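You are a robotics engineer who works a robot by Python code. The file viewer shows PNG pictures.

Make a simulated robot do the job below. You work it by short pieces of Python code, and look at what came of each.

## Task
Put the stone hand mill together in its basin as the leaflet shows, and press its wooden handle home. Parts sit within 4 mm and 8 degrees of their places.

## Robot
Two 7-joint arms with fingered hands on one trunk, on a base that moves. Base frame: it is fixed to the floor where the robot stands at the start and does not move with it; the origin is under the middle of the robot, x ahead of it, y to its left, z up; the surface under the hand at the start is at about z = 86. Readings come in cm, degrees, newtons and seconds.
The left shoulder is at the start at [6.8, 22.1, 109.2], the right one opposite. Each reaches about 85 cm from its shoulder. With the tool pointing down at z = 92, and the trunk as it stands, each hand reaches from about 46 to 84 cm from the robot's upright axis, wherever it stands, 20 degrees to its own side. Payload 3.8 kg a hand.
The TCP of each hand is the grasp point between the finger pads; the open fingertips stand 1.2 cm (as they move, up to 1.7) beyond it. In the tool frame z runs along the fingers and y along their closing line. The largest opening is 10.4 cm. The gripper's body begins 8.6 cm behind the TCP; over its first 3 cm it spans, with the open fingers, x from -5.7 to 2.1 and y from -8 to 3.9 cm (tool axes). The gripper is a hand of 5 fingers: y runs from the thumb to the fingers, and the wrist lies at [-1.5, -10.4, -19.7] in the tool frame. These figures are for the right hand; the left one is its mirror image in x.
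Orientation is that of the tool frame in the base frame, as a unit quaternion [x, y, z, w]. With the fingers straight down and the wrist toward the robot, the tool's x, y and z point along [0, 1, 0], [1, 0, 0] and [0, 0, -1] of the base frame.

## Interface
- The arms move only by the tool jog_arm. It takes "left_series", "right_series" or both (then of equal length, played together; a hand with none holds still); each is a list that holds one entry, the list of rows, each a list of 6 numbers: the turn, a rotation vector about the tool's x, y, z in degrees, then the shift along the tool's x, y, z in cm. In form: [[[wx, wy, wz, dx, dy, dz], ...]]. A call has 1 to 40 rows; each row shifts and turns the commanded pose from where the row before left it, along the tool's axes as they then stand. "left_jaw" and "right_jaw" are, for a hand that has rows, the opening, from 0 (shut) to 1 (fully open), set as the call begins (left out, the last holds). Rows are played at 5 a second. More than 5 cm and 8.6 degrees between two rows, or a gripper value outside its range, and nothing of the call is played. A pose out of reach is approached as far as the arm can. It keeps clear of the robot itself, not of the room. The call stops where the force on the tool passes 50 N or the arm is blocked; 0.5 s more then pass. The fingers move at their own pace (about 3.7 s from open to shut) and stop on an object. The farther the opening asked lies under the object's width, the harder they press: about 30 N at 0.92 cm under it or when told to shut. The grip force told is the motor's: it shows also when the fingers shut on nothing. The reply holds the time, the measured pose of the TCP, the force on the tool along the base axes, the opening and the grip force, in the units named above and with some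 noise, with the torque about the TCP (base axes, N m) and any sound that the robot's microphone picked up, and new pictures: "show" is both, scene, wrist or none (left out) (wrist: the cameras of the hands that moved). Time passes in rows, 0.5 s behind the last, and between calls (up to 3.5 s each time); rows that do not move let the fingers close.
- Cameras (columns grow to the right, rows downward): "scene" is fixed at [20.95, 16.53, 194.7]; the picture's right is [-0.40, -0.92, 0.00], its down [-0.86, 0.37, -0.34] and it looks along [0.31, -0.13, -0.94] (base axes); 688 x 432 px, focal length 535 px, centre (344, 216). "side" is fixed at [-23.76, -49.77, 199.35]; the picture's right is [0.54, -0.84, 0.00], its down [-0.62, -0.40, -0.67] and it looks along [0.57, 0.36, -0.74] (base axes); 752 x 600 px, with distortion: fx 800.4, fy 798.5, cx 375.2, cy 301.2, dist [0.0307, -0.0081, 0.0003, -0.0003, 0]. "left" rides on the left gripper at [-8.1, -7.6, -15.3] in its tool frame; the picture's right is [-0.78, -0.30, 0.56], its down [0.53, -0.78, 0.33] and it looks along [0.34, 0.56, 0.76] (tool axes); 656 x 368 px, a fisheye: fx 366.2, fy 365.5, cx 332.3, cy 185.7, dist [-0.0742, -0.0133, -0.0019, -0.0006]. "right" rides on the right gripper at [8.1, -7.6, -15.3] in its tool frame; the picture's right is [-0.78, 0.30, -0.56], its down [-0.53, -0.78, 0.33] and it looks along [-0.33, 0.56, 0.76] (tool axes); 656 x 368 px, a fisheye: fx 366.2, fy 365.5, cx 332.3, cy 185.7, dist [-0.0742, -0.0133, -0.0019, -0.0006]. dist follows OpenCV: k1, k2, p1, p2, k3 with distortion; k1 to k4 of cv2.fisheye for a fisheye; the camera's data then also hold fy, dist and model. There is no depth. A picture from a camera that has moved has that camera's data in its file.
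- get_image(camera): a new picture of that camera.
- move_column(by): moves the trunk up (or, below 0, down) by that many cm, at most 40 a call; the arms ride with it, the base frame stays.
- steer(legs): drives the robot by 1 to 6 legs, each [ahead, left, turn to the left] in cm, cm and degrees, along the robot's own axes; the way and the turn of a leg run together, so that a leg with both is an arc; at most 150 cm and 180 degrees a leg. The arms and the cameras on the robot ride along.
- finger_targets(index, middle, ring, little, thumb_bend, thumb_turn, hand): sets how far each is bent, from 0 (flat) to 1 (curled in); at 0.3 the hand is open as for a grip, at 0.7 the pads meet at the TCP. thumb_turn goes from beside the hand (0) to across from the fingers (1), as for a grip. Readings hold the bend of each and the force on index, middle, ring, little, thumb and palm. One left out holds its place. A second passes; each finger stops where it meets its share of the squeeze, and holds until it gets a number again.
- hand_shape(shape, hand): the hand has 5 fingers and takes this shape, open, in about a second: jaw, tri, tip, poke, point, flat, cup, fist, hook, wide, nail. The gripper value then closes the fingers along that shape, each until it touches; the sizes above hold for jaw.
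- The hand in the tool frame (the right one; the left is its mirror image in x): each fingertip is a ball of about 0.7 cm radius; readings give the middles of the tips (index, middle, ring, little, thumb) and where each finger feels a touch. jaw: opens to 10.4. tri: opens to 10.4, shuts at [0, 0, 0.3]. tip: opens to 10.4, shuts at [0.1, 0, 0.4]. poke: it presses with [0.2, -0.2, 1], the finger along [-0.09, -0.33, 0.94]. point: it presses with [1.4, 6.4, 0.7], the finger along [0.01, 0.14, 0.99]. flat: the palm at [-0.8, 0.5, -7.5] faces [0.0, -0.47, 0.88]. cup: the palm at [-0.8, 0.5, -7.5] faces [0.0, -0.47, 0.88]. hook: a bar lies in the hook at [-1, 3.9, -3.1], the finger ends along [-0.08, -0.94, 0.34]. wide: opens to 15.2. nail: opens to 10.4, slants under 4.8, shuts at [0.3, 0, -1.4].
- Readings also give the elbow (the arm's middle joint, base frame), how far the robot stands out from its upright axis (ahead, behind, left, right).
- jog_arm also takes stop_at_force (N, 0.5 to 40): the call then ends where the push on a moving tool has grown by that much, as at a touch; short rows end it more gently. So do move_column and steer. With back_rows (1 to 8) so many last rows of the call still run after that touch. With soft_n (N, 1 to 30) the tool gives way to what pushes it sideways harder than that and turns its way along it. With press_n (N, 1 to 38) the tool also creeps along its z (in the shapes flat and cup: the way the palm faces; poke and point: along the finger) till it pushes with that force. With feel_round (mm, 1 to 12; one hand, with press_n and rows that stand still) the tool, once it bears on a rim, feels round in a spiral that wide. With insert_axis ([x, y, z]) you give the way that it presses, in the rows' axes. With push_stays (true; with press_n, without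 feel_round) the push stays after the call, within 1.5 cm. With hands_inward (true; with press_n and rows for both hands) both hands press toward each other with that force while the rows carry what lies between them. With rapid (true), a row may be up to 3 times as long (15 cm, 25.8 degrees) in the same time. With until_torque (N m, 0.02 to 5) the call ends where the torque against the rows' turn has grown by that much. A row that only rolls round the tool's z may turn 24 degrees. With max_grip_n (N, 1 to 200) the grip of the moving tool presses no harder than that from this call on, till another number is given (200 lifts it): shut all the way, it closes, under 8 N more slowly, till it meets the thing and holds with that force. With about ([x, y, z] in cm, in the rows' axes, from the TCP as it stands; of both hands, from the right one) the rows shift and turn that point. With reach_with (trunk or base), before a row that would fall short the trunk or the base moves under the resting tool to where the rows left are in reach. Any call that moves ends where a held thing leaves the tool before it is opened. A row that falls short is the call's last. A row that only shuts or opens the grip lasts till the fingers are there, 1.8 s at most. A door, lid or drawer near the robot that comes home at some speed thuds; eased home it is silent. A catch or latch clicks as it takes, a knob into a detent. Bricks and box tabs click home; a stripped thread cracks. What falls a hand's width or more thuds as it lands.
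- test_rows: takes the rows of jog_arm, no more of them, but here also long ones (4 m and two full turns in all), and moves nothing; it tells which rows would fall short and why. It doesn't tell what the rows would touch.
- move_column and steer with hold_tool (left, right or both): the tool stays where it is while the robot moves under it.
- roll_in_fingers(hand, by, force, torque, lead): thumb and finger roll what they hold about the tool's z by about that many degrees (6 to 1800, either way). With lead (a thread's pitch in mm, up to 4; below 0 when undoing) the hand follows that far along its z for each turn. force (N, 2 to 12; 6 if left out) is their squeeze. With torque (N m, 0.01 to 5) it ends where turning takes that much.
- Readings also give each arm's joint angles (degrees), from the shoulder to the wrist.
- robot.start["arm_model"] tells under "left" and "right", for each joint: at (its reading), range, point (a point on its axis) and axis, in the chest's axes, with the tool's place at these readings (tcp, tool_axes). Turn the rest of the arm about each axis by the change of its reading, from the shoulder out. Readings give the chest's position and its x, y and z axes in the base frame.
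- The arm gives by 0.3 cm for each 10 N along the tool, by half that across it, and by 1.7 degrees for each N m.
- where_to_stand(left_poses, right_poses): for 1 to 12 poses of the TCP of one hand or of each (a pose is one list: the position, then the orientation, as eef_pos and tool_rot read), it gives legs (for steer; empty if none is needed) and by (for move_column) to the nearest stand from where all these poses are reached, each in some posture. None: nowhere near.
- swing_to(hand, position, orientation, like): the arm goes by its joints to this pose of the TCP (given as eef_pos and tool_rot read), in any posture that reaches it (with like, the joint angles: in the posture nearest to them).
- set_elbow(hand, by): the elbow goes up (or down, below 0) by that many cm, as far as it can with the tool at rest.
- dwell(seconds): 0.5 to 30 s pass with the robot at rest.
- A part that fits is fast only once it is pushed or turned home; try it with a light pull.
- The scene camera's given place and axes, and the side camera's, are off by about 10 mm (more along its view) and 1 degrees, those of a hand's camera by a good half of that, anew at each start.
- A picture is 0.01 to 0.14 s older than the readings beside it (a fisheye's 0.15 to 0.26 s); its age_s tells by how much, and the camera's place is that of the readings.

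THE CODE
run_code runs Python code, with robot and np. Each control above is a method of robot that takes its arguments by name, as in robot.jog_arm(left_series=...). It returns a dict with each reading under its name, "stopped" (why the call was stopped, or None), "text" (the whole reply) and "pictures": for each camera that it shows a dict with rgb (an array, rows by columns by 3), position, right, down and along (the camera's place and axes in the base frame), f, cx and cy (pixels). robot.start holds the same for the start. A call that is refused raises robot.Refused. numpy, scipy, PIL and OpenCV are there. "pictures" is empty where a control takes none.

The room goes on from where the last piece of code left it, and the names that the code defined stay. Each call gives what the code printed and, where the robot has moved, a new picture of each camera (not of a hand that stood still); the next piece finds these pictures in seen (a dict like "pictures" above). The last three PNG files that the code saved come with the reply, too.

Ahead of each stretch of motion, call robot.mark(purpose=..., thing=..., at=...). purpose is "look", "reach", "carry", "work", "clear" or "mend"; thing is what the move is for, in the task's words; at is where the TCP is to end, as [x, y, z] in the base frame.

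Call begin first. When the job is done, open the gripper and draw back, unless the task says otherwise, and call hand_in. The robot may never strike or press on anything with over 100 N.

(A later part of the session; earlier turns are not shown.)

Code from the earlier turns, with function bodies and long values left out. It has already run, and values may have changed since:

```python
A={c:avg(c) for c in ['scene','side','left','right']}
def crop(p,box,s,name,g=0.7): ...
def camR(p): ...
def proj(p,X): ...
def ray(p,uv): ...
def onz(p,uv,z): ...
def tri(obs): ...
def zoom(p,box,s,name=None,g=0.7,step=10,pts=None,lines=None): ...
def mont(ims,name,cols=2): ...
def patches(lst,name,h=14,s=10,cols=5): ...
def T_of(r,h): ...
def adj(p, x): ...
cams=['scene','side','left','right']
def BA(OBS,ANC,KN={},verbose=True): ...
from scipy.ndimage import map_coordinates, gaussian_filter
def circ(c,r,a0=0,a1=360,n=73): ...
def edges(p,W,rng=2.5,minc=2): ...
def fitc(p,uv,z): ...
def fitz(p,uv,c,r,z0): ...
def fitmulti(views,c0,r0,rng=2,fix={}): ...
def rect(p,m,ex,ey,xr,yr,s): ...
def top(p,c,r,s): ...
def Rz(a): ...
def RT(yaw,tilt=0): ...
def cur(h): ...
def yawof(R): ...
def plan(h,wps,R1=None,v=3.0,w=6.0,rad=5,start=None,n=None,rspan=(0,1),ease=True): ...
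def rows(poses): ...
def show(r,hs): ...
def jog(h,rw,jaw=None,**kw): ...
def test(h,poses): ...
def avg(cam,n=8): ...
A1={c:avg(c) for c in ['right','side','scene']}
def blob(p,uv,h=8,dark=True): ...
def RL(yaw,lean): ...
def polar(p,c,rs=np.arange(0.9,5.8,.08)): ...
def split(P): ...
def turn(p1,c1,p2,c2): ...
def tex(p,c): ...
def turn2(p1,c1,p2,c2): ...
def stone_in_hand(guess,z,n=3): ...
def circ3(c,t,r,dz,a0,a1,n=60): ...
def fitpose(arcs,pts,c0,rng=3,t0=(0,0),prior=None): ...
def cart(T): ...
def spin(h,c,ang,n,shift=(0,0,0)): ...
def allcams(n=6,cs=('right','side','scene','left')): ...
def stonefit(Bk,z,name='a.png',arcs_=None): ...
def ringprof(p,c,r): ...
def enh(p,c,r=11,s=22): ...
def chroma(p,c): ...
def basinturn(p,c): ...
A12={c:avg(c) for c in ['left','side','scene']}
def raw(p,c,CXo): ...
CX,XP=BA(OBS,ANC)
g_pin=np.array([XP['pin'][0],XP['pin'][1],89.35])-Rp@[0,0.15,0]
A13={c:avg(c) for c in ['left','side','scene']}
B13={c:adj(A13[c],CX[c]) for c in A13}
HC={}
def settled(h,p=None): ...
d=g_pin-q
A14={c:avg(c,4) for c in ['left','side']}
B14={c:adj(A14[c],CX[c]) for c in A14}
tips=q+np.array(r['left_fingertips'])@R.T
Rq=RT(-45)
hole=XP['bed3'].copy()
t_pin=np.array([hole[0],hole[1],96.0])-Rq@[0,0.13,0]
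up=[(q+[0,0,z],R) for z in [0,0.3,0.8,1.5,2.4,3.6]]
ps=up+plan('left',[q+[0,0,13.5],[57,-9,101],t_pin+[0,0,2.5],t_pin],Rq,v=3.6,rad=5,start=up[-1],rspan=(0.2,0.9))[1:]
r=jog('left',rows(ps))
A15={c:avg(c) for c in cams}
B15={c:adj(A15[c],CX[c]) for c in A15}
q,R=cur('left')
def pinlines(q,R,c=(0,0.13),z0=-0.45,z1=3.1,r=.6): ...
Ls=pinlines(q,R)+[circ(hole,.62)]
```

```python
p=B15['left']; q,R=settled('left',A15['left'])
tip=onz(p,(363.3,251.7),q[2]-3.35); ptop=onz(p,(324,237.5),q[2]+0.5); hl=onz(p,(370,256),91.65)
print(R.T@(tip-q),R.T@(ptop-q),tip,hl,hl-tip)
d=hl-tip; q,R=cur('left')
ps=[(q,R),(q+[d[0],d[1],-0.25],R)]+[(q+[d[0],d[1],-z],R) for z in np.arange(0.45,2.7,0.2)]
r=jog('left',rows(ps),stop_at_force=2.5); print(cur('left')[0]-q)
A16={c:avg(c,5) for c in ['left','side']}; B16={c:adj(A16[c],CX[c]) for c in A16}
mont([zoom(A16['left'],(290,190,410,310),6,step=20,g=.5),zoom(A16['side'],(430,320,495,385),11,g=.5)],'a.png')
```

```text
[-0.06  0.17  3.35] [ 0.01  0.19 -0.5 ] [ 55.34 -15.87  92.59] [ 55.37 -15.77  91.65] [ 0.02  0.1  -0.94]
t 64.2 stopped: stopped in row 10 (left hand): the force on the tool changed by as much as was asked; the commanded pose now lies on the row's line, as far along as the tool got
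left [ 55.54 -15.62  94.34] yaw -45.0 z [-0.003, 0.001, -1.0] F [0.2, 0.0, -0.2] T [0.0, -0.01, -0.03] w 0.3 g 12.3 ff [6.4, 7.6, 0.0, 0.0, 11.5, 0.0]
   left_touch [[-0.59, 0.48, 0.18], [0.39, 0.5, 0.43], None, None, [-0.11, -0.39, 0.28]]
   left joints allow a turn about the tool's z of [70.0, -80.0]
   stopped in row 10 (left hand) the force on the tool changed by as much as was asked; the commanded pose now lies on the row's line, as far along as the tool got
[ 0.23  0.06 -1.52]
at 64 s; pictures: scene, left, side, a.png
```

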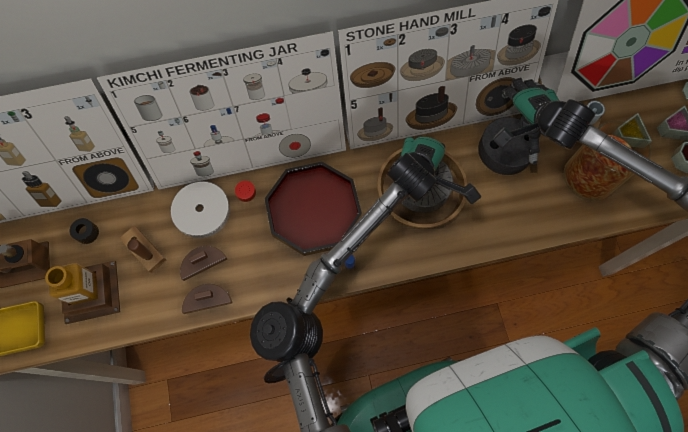

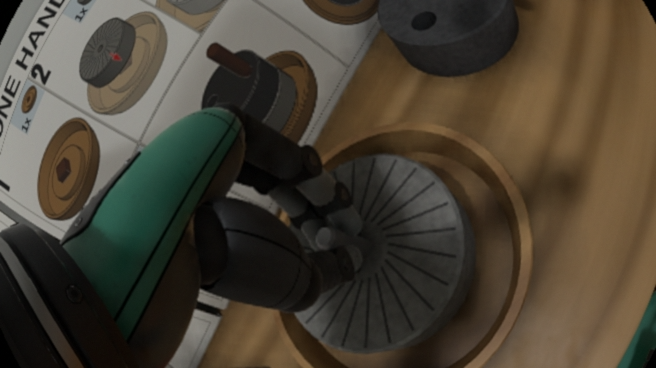

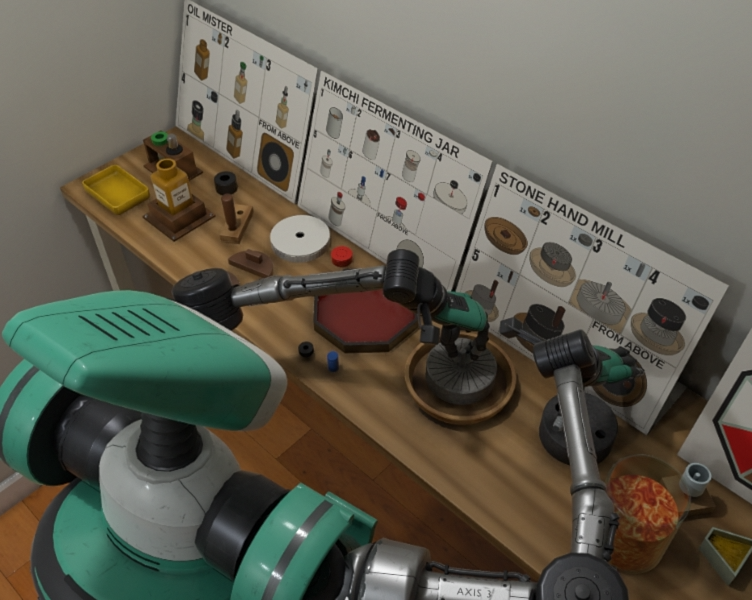

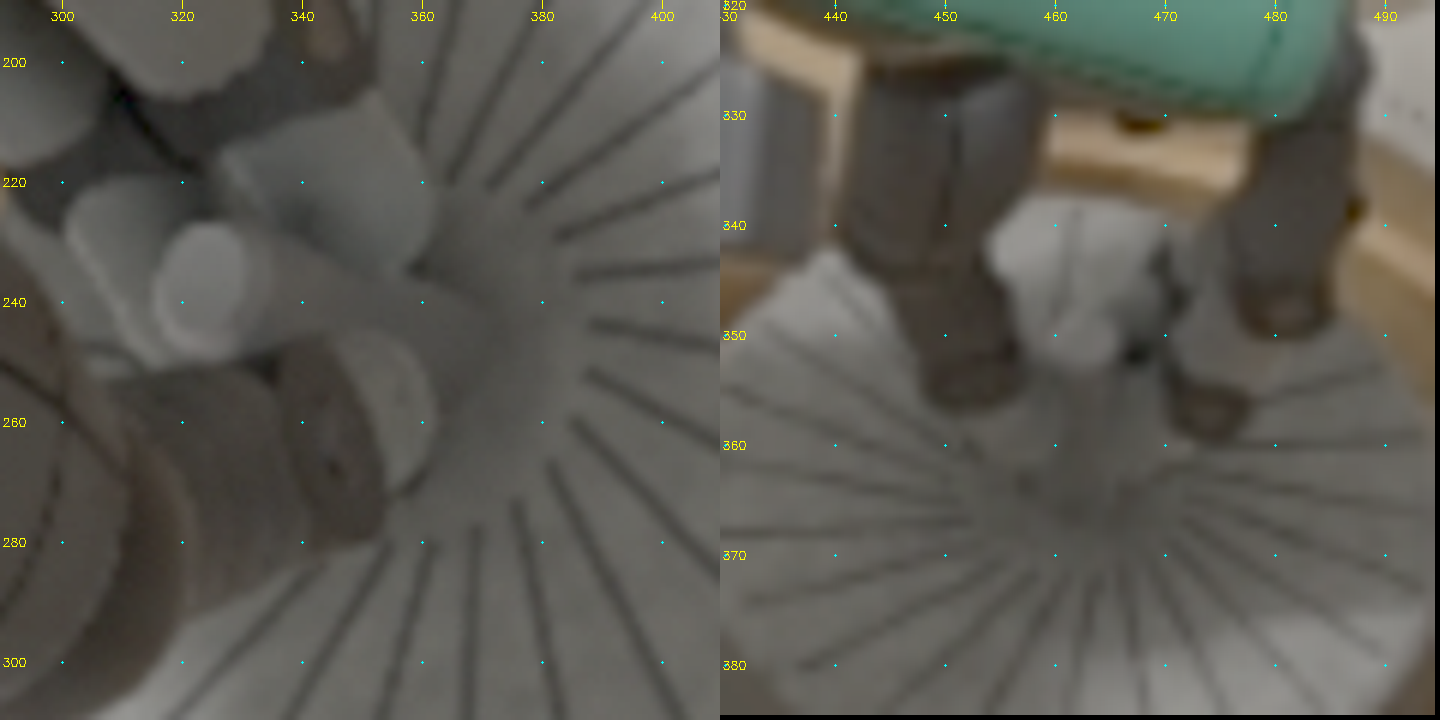

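```python
A16={c:avg(c,20) for c in ['left','side','right']}; B16={c:adj(A16[c],CX[c]) for c in A16}
def groovecenter(p,c0,arc=(120,300)):
    g=np.log(p['rgbf'].mean(2)+1); g=g-gaussian_filter(g,3)
    def sc(x):
        s=0
        for r in [1.8,2.1,2.5,3,3.5,4,4.5]:
            n=361; uv=proj(p,circ([x[0],x[1],c0[2]],r,*arc,n)); v=map_coordinates(g,[uv[:,1],uv[:,0]],order=1); a=np.radians(np.linspace(*arc,n))
            s+=(v*np.exp(-24j*(a-np.arcsin(.72/r)))).sum()
        return -abs(s)
    from scipy.optimize import minimize
    best=min((minimize(sc,c0[:2]+np.array(o),method='Nelder-Mead',options={'initial_simplex':c0[:2]+np.array(o)+np.array([[0,0],[.1,0],[0,.1]])}) for o in [(0,0),(.2,0),(-.2,0),(0,.2),(0,-.2)]),key=lambda o:o.fun)
    return np.r_[best.x,c0[2]]
c15=groovecenter(B15['left'],np.array([55.4,-15.8,91.65])); print(c15,proj(B15['left'],c15))
c16=groovecenter(B16['left'],np.array([55.5,-15.8,91.65])); print(c16,proj(B16['left'],c16))
q,R=settled('left',A16['left']); print(q,R.T@(c16-q)); q,R=settled('left',A15['left']); print(q,R.T@(c15-q))
def stretch(p,box):
    a=p['rgbf']; b=a[box[1]:box[3],box[0]:box[2]]; lo,hi=np.percentile(b,[4,92]); return np.uint8(np.clip((a-lo)/(hi-lo),0,1)*255)
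b1=(305,210,395,290); b2=(445,340,480,375); b3=(0,85,60,150)
mont([zoom(stretch(A16['left'],b1),b1,8,g=1,pts=proj(B16['left'],circ(c16,.62,n=13))),zoom(stretch(A16['side'],b2),b2,18,g=1,pts=proj(B16['side'],circ(hole,.62,n=13))),zoom(stretch(A15['left'],b1),b1,8,g=1,pts=proj(B15['left'],circ(c15,.62,n=13))),zoom(stretch(A16['right'],b3),b3,10,g=1,pts=proj(B16['right'],circ(hole,.62,n=13)))],'a.png')
```

```text
[ 55.33 -15.74  91.65] [[370.31 256.7 ]]
[ 55.39 -15.76  91.65] [[359.46 249.81]]
[ 55.46 -15.57  94.31] [-0.18  0.09  2.66]
[ 55.27 -15.71  95.94] [0.02 0.07 4.29]
at 64 s; pictures: a.png
```

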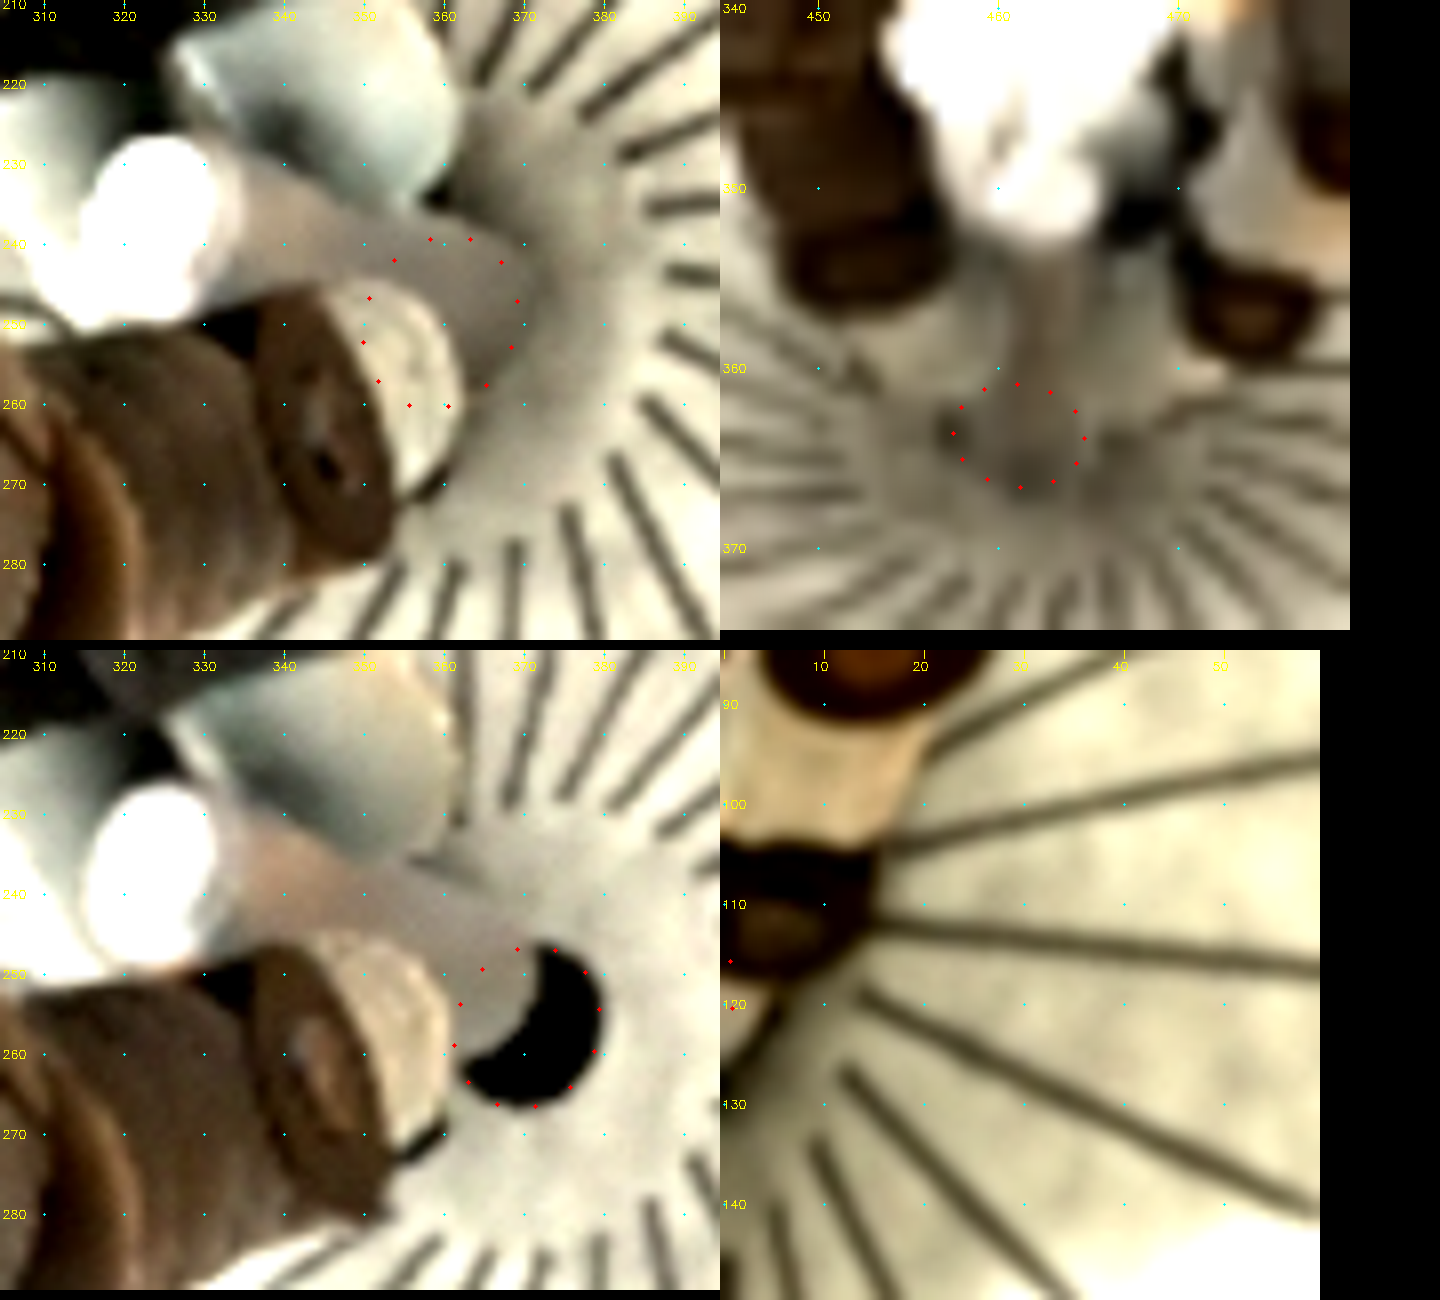

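```python
tip=onz(B16['left'],(362.3,248.8),91.65); d=c16-tip; print('hand',d,'side',onz(B16['side'],(461.15,363.7),91.65)-onz(B16['side'],(462.1,364.0),91.65))
q,R=cur('left'); d=np.array([0.07,0.16,0])
ps=[(q,R),(q+d+[0,0,0.03],R),(q+d,R)]+[(q+d-[0,0,z],R) for z in np.arange(0.15,1.55,0.15)]
r=jog('left',rows(ps),stop_at_force=3); print(cur('left')[0]-q)
A17={c:avg(c,12) for c in ['left','side']}; B17={c:adj(A17[c],CX[c]) for c in A17}
c17=groovecenter(B17['left'],np.array([55.45,-15.8,91.65])); print(c17,proj(B17['left'],c17))
mont([zoom(stretch(A17['left'],b1),b1,8,g=1,pts=proj(B17['left'],circ(c17,.62,n=13))),zoom(stretch(A17['side'],b2),b2,18,g=1,pts=proj(B17['side'],circ(hole,.62,n=13)))],'a.png')
```

```text
hand [0.15 0.11 0.  ] side [-0.03  0.17  0.  ]
t 67.4 stopped: stopped in row 12 (left hand): the force on the tool changed by as much as was asked; the commanded pose now lies on the row's line, as far along as the tool got
left [ 55.49 -15.48  92.92] yaw -45.1 z [-0.004, -0.002, -1.0] F [0.5, 0.5, -0.2] T [0.02, -0.01, 0.03] w 0.31 g 12.2 ff [6.5, 7.5, 0.0, 0.1, 11.8, 0.0]
   left_touch [[-0.55, 0.48, 0.33], [0.36, 0.51, 0.52], None, None, [-0.1, -0.44, 0.28]]
   left joints allow a turn about the tool's z of [70.0, -80.0]
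   stopped in row 12 (left hand) the force on the tool changed by as much as was asked; the commanded pose now lies on the row's line, as far along as the tool got
[-0.05  0.14 -1.42]
[ 55.25 -15.71  91.65] [[349.1  244.35]]
at 67 s; pictures: scene, left, side, a.png
```

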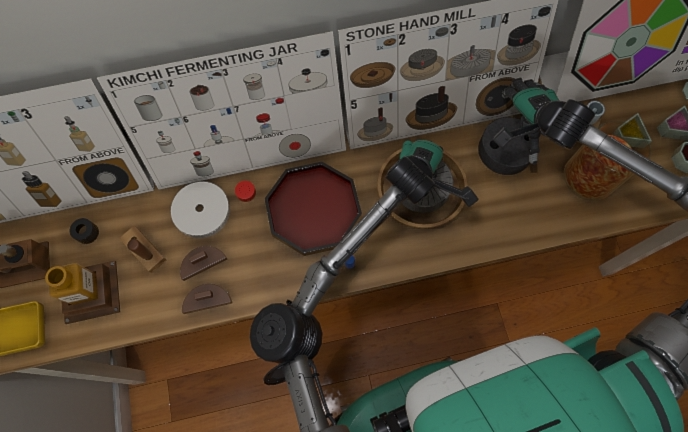

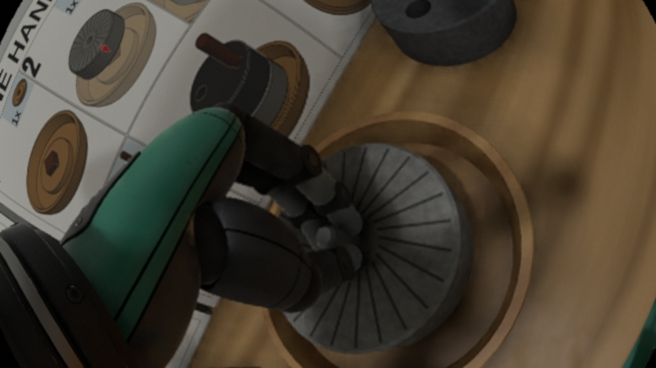

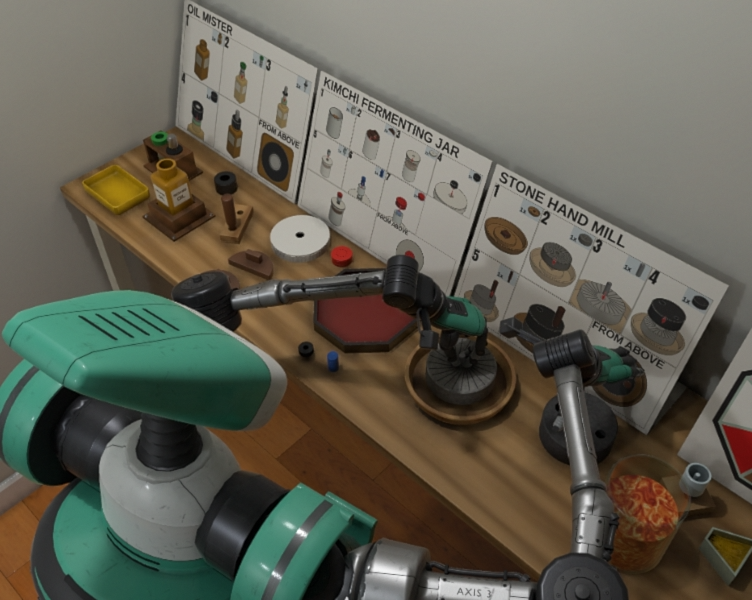

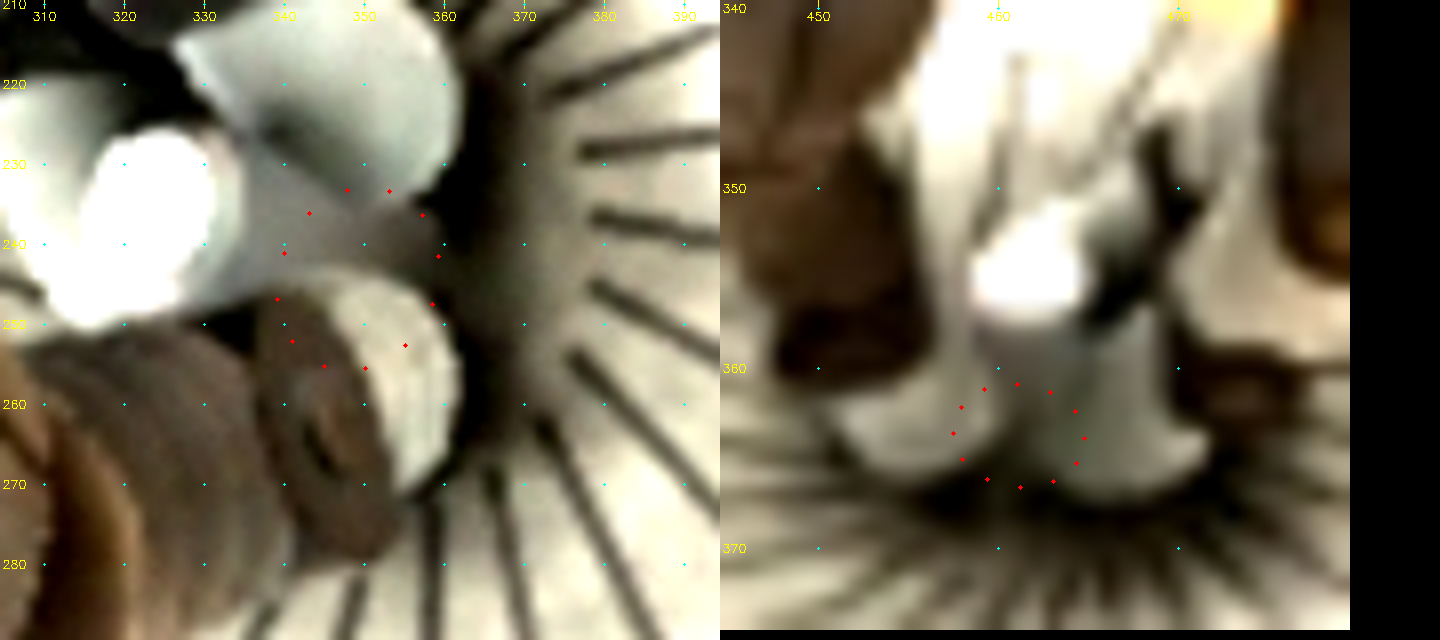

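```python
robot.mark(purpose='clear',thing='metal pivot pin',at=(cur('left')[0]+[0,0,5]).tolist())
r=jog('left',[[0]*6]*3+[[0,0,0,0,0,-z] for z in [.4,.8,1.1,1.1,.8]],jaw=0.25)
A18={c:avg(c,12) for c in ['left','side']}; B18={c:adj(A18[c],CX[c]) for c in A18}
c18=groovecenter(B18['left'],np.array([55.35,-15.75,91.65])); print(c18,proj(B18['left'],c18))
b1=(325,215,415,295)
for h_ in [1.5,1.8,2.1]: print(h_,proj(B18['left'],c18+[0,0,h_]),proj(B18['side'],hole+[0,0,h_]))
mont([zoom(stretch(A18['left'],b1),b1,8,g=1,pts=proj(B18['left'],circ(c18,.62,n=13))),zoom(stretch(A18['side'],b2),b2,18,g=1,pts=proj(B18['side'],circ(hole,.62,n=13)))],'a.png')
```

```text
t 70.6 stopped: None
left [ 55.5  -15.47  97.15] yaw -45.0 z [-0.006, -0.002, -1.0] F [-0.1, 0.1, 0.0] T [0.02, 0.03, -0.05] w 2.66 g 0.1 ff [0.0, 0.0, 0.1, 0.0, 0.1, 0.1]
   left joints allow a turn about the tool's z of [70.0, -80.0]
[ 55.4  -15.8   91.65] [[381.89 255.84]]
1.5 [[370.84 251.56]] [[461.79 358.23]]
1.8 [[368.47 250.64]] [[461.92 357.12]]
2.1 [[366.04 249.69]] [[462.06 356.01]]
at 71 s; pictures: scene, left, side, a.png
```

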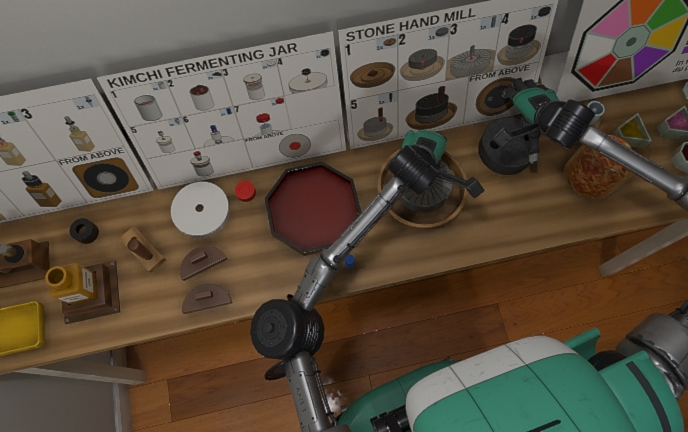

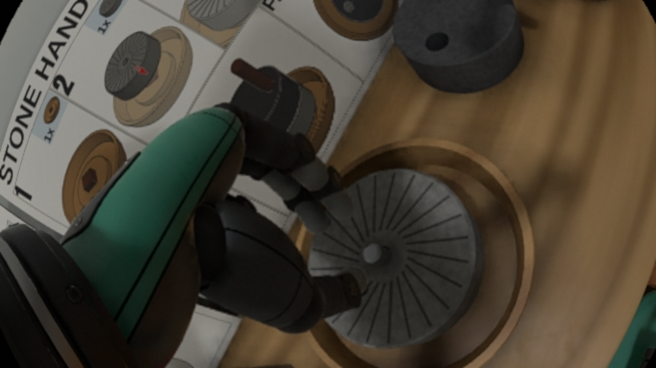

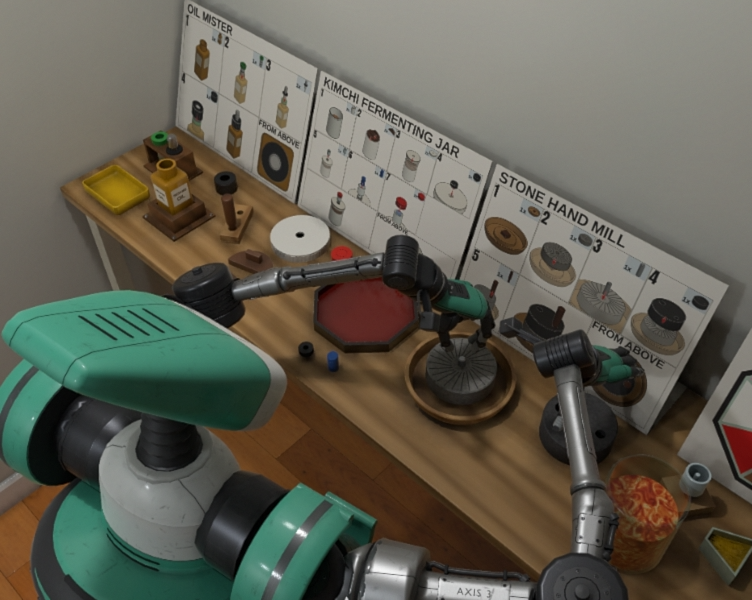

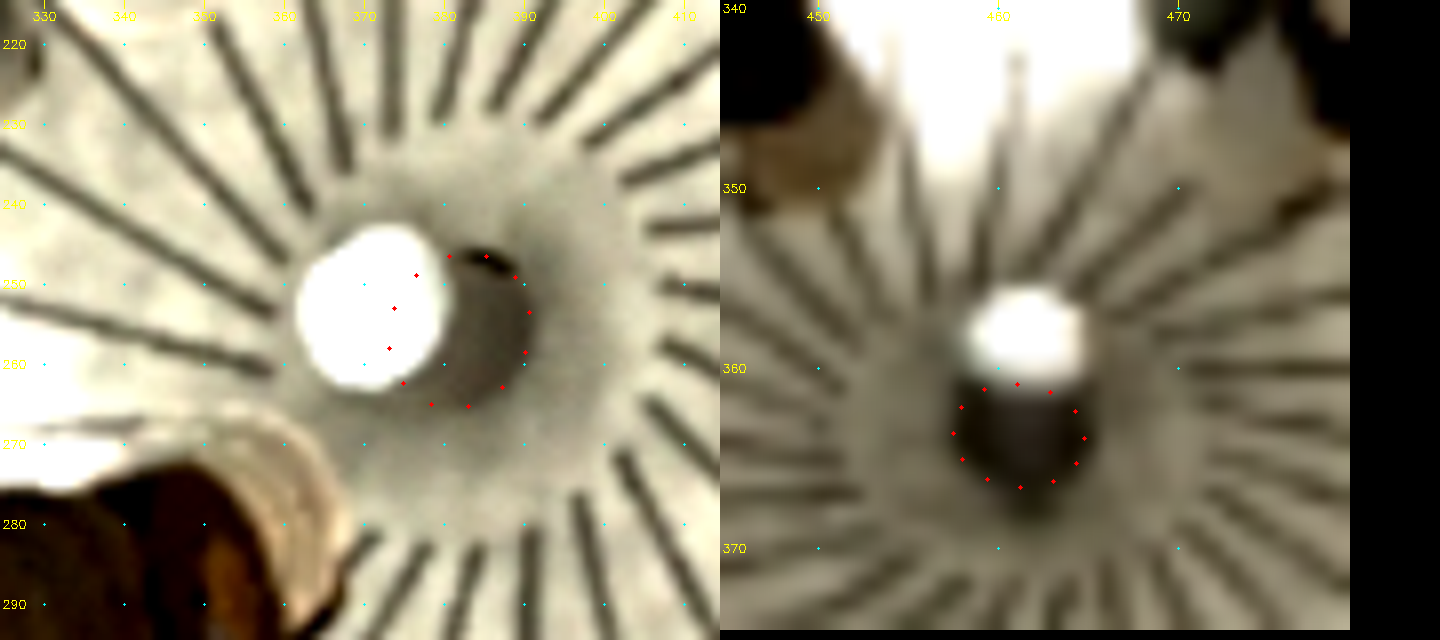

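```python
Rh=RT(-28)
g_h=np.array([XP['hdl'][0],XP['hdl'][1],94.4])
q,R=cur('left')
ps=plan('left',[q+[0.5,2,5],g_h+[-0.5,-4,8.5],g_h+[0,0,5.5]],Rh,v=3.8,rad=4,rspan=(0.1,0.9))
robot.mark(purpose='reach',thing='wooden handle',at=g_h.tolist())
r=jog('left',rows(ps),jaw=0.42)
A19={c:avg(c,10) for c in cams}; B19={c:adj(A19[c],CX[c]) for c in A19}
p=B19['right']; q,R=settled('right',A19['right']); print('right at',q,cur('right')[0])
uf=blob(p,(231,225),26); uh=blob(p,(315,278),17); print(uf,uh,onz(p,uf,90.6),onz(p,uh,90.6))
B={c:adj(A[c],CX[c]) for c in cams}; B1={c:adj(A1[c],CX[c]) for c in A1}
run,_=fitmulti([(B['scene'],(-60,250)),(B['right'],(-90,200)),(B1['side'],(-130,110)),(B1['right'],(-30,150)),(p,(-150,40))],[56.5,-37.1,90.5],6); print('run',run,_)
print(fitmulti([(p,(-150,40))],run[:3],6,fix={2:90.45,3:6}),fitmulti([(p,(80,170))],[*run[:2],86.2],6,4,fix={0:run[0],1:run[1],3:6}))
print(np.linalg.norm(XP['hh'][:2]-run[:2]),np.linalg.norm(XP['feed'][:2]-run[:2]),np.linalg.norm(XP['feed'][:2]-XP['hh'][:2]))
b3=(410,165,438,193)
mont([zoom(A19['side'],b2,18,pts=proj(B19['side'],[hole,hole+[0,0,1.5]])),zoom(A19['scene'],b3,22,pts=proj(B19['scene'],[hole,hole+[0,0,1.5]]))],'a.png')
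```

```text
t 75.0 stopped: None
left [ 64.31  42.62 100.14] yaw -28.2 z [0.003, 0.002, -1.0] F [-0.3, 0.4, -0.1] T [-0.03, -0.02, -0.02] w 4.37 g 0.1 ff [0.1, 0.1, 0.1, 0.0, 0.0, 0.1]
   left joints allow a turn about the tool's z of [30.0, -140.0]
right at [ 56.29 -37.17  96.66] [ 56.33 -37.15  96.75]
[230.95 224.92] [315.7  278.95] [ 57.31 -33.53  90.6 ] [ 55.93 -40.83  90.6 ]
run [ 56.67 -37.14  90.29   6.03] 0.04190763312032075
(array([ 56.66, -37.04,  90.45,   6.  ]), np.float64(0.017093326063492675)) (array([ 56.67, -37.14,  86.16,   6.  ]), np.float64(0.007782664237853343))
3.741094745105855 3.648881643127895 7.38905565089356
at 75 s; pictures: scene, left, side, a.png
```

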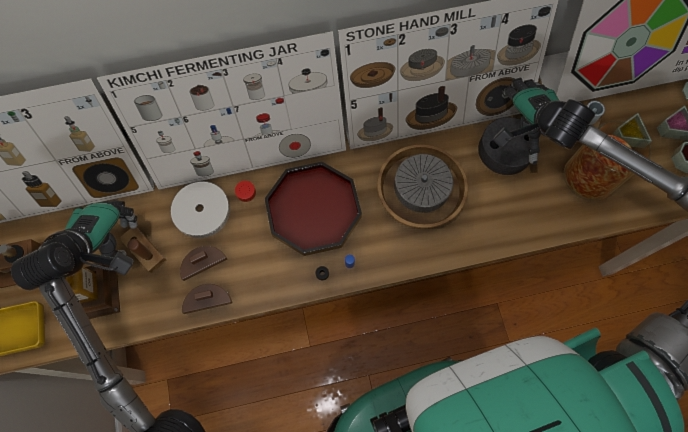

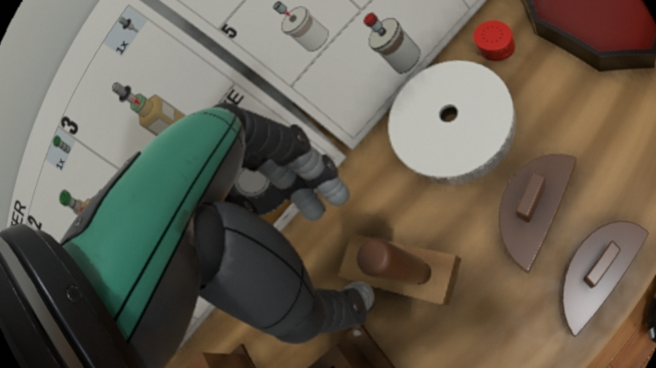

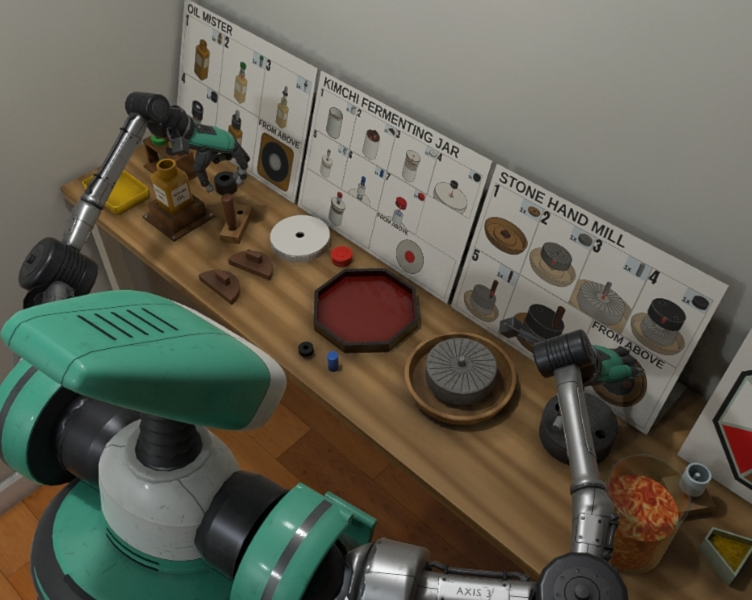

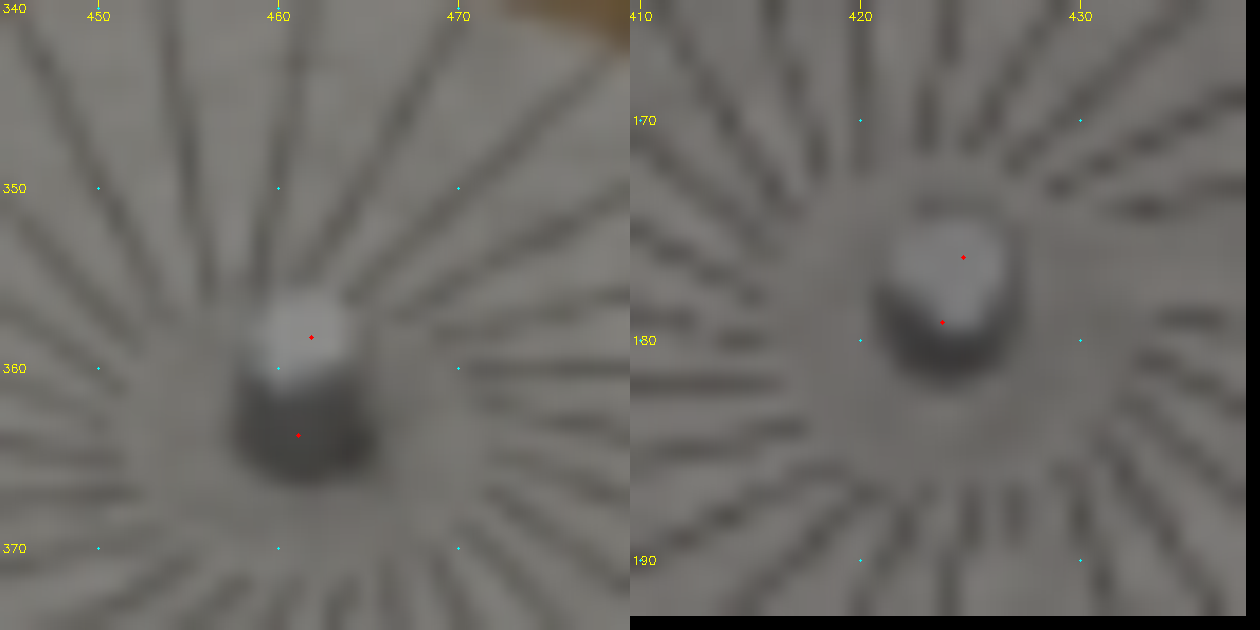

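```python
Rr=RL(-11,-10)
g_run=np.array([56.63,-37.09,89.28])-RT(-11)@[-0.08,0.35,0]
robot.mark(purpose='reach',thing='dark upper stone',at=g_run.tolist())
ps=plan('right',[g_run],Rr,v=1.4,rspan=(0,0.7))
r=jog('right',rows(ps),stop_at_force=5); print(g_run)
def runner_in_hand(z,guess=None,n=3):
    pr=avg('right',n); p=adj(pr,CX['right']); q,R=settled('right',pr)
    G=guess if guess is not None else [q+R@o for o in RH]
    uf=blob(p,proj(p,G[0])[0],34); X=onz(p,uf,z); print('feed',uf,X,R.T@(X-q)); return X,p
if not r['stopped']:
    r=jog('right',[[0]*6]*3,jaw=11.7/15.2,max_grip_n=10); print(r['right_fingertips'],r['right_bend'])
    X,p=runner_in_hand(90.58,[XP['feed']])
```

```text
t 78.4 stopped: None
right [ 56.35 -36.95  89.26] yaw -11.0 z [-0.033, -0.167, -0.985] F [0.2, -0.6, -0.2] T [0.02, -0.03, 0.0] w 14.09 g 0.1 ff [0.0, 0.0, 0.0, 0.0, 0.0, 0.0]
   right joints allow a turn about the tool's z of [160.0, -30.0]
[ 56.3  -36.94  89.28]
t 80.0 stopped: None
right [ 56.24 -36.9   89.35] yaw -10.9 z [-0.032, -0.174, -0.984] F [0.8, -0.7, 1.3] T [-0.02, -0.13, 0.09] w 12.19 g 9.8 ff [5.0, 1.8, 0.3, 0.0, 6.0, 0.0]
   left_mean force [0.06, 0.07, 0.09]
   right_mean force [0.27, 0.0, 0.32]
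   right_touch [[0.6, 6.2, -1.28], [-1.01, 6.19, -0.22], None, None, [-0.01, -5.7, -1.03]]
   right joints allow a turn about the tool's z of [160.0, -30.0]
[[0.56, 6.78, -0.32], [-1.05, 6.71, -0.12], [-2.81, 6.39, -0.22], [-4.38, 6.09, -2.12], [-0.09, -6.42, -0.04]] [0.26, 0.26, 0.27, 0.27, 0.12, 0.98]
feed [303.67 198.85] [ 57.37 -33.5   90.58] [ 3.33  0.34 -1.93]
at 80 s; pictures: scene, right, side
```

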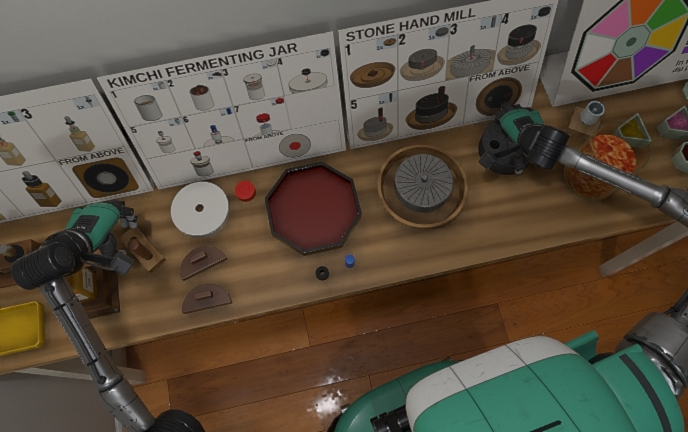

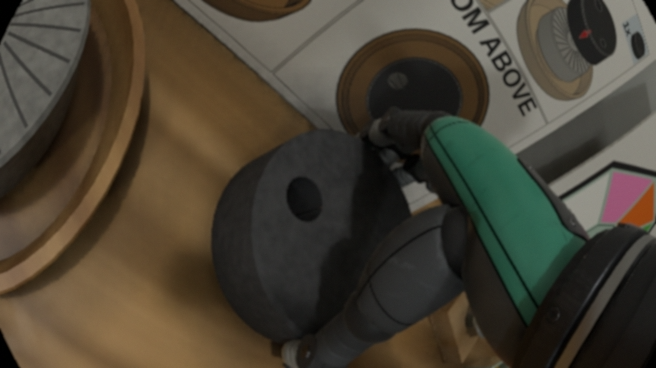

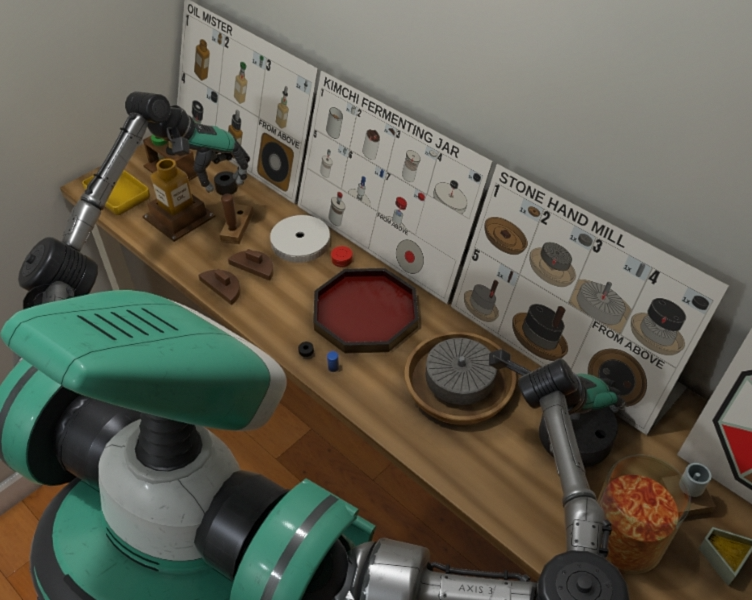

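```python
r=jog('right',[[0]*6]*2,jaw=11.2/15.2,max_grip_n=20); print(r['right_fingertips'],r['right_bend'])
X1,p=runner_in_hand(90.58,[XP['feed']])
if np.linalg.norm(X1-X)<0.4 and r['right_finger forces'][4]>15:
    robot.mark(purpose='carry',thing='dark upper stone',at=[55.4,-15.4,95.2])
    q,R=cur('right')
    ps=plan('right',[q+[-0.1,0,1.6]],v=0.4)
    r=jog('right',rows(ps)+[[0]*6]*2,jaw=10.9/15.2,max_grip_n=22); print(r['right_fingertips'],r['right_bend'])
    z=cur('right')[0][2]+1.0
    X2,p=runner_in_hand(z,[[X1[0],X1[1],z]])
```

```text
t 80.7 stopped: None
right [ 56.32 -36.8   89.41] yaw -10.7 z [-0.029, -0.177, -0.984] F [-0.3, -0.7, 2.1] T [-0.02, -0.25, 0.16] w 11.84 g 19.8 ff [11.9, 4.6, 2.4, 0.1, 18.6, 0.1]
   left_mean force [0.09, -0.1, 0.31]
   right_mean force [0.14, -0.24, 2.3]
   right_touch [[0.56, 6.2, -1.31], [-0.98, 6.19, -0.06], [-2.57, 5.79, -0.6], None, [0.01, -5.69, -0.96]]
   right joints allow a turn about the tool's z of [160.0, -30.0]
[[0.63, 6.77, -0.18], [-1.24, 6.62, -0.1], [-2.71, 6.19, -0.13], [-4.35, 5.91, -2.2], [0.06, -6.33, -0.18]] [0.26, 0.26, 0.28, 0.27, 0.19, 0.98]
feed [303.66 198.76] [ 57.34 -33.46  90.58] [ 3.32  0.36 -1.9 ]
t 83.5 stopped: None
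right [ 56.19 -36.8   90.82] yaw -11.1 z [-0.039, -0.172, -0.984] F [0.3, -0.4, -13.2] T [0.03, 0.05, -0.01] w 11.69 g 22.2 ff [16.2, 6.6, 5.6, 0.0, 28.4, 0.0]
   left_mean force [0.15, 0.06, 0.17]
   right_mean force [-0.24, 0.1, -13.1]
   right_touch [[0.65, 6.35, -1.22], [-0.91, 6.3, -0.05], [-2.45, 5.89, -0.49], None, [0.12, -5.63, -1.05]]
   right joints allow a turn about the tool's z of [160.0, -30.0]
[[0.78, 6.8, -0.31], [-1.0, 6.79, -0.03], [-2.72, 6.27, -0.16], [-4.28, 5.96, -1.99], [0.01, -6.09, 0.01]] [0.25, 0.26, 0.28, 0.28, 0.38, 0.97]
feed [301.63 197.49] [ 57.07 -33.46  91.82] [ 3.43  0.39 -1.86]
at 84 s; pictures: scene, right, side
```

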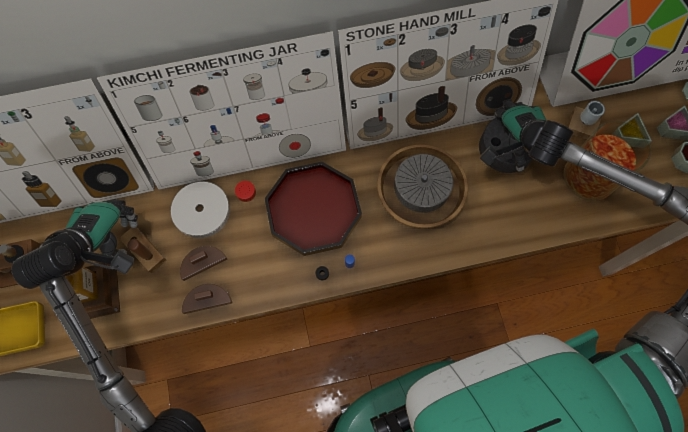

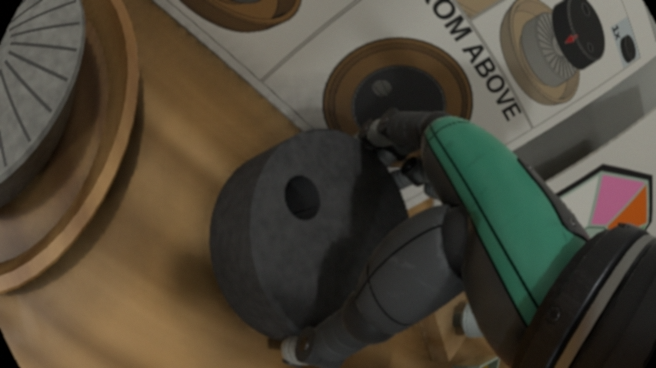

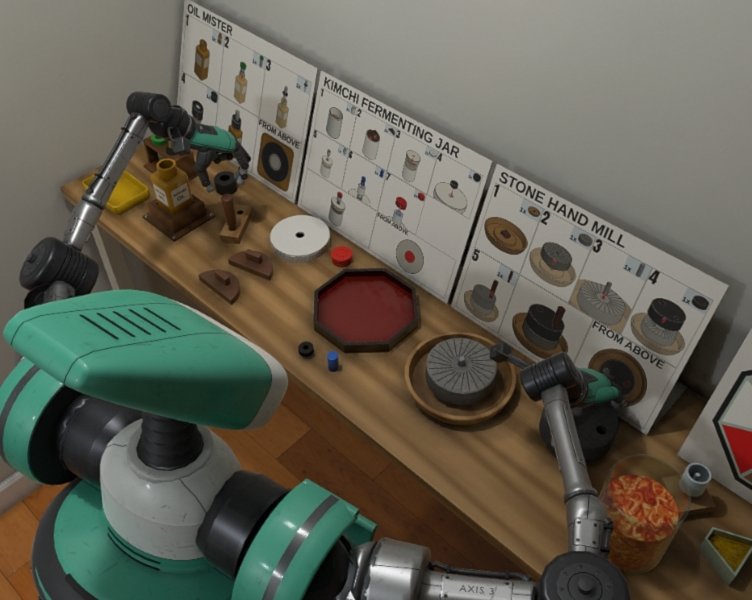

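```python
q,R=cur('right'); offr=R.T@np.array([0.38,-0.14,1.05]); R1=Rz(-28)@R
pin_top=np.array([55.58,-15.70,93.15])
tgt=np.array([pin_top[0],pin_top[1],98.6])-R1@offr
ps=plan('right',[[q[0]-0.3,q[1]+2,98.3],tgt+[0,-3,0.5],tgt],R1,v=2.0,rad=5,rspan=(0.15,0.95))
r=jog('right',rows(ps)+[[0]*6]*2); print(r['right_fingertips'],tgt)
A20={c:avg(c,12) for c in ['right','side','scene']}; B20={c:adj(A20[c],CX[c]) for c in A20}
q,R=cur('right'); c=q+R@offr; print(c)
Ls=[circ(c,6),circ(c-[0,0,4.4],6),circ(hole-[0,0,.05],6)]
def three(Bk,Ls,name='a.png'):
    mont([zoom(Bk['side'],(410,295,515,410),7,step=20,g=.45,lines=[proj(Bk['side'],L) for L in Ls]),zoom(Bk['scene'],(382,125,467,220),8.5,step=20,g=.45,lines=[proj(Bk['scene'],L) for L in Ls]),zoom(Bk['right'],(170,110,430,368),3,step=40,g=.5,lines=[proj(Bk['right'],L) for L in Ls])],name)
three(B20,Ls); three(B20,[],'b.png')
```

```text
t 87.2 stopped: None
right [ 55.22 -15.52  97.52] yaw -39.0 z [-0.11, -0.134, -0.985] F [-0.3, 0.4, -12.5] T [0.05, -0.03, 0.02] w 11.65 g 22.2 ff [17.5, 5.9, 6.8, 0.0, 29.5, 0.1]
   left_mean force [-0.33, -0.52, -0.06]
   right_mean force [0.27, -0.09, -12.98]
   right_touch [[0.62, 6.24, -1.27], [-1.06, 6.23, -0.16], [-2.47, 5.77, -0.35], None, [0.11, -5.58, -0.98]]
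   right joints allow a turn about the tool's z of [80.0, -80.0]
[[0.78, 6.8, -0.31], [-1.05, 6.67, -0.13], [-2.7, 6.17, -0.17], [-4.28, 5.96, -1.99], [0.0, -6.24, -0.02]] [ 55.31 -15.4   97.55]
[ 55.49 -15.82  98.57]
at 87 s; pictures: scene, right, side, a.png, b.png
```

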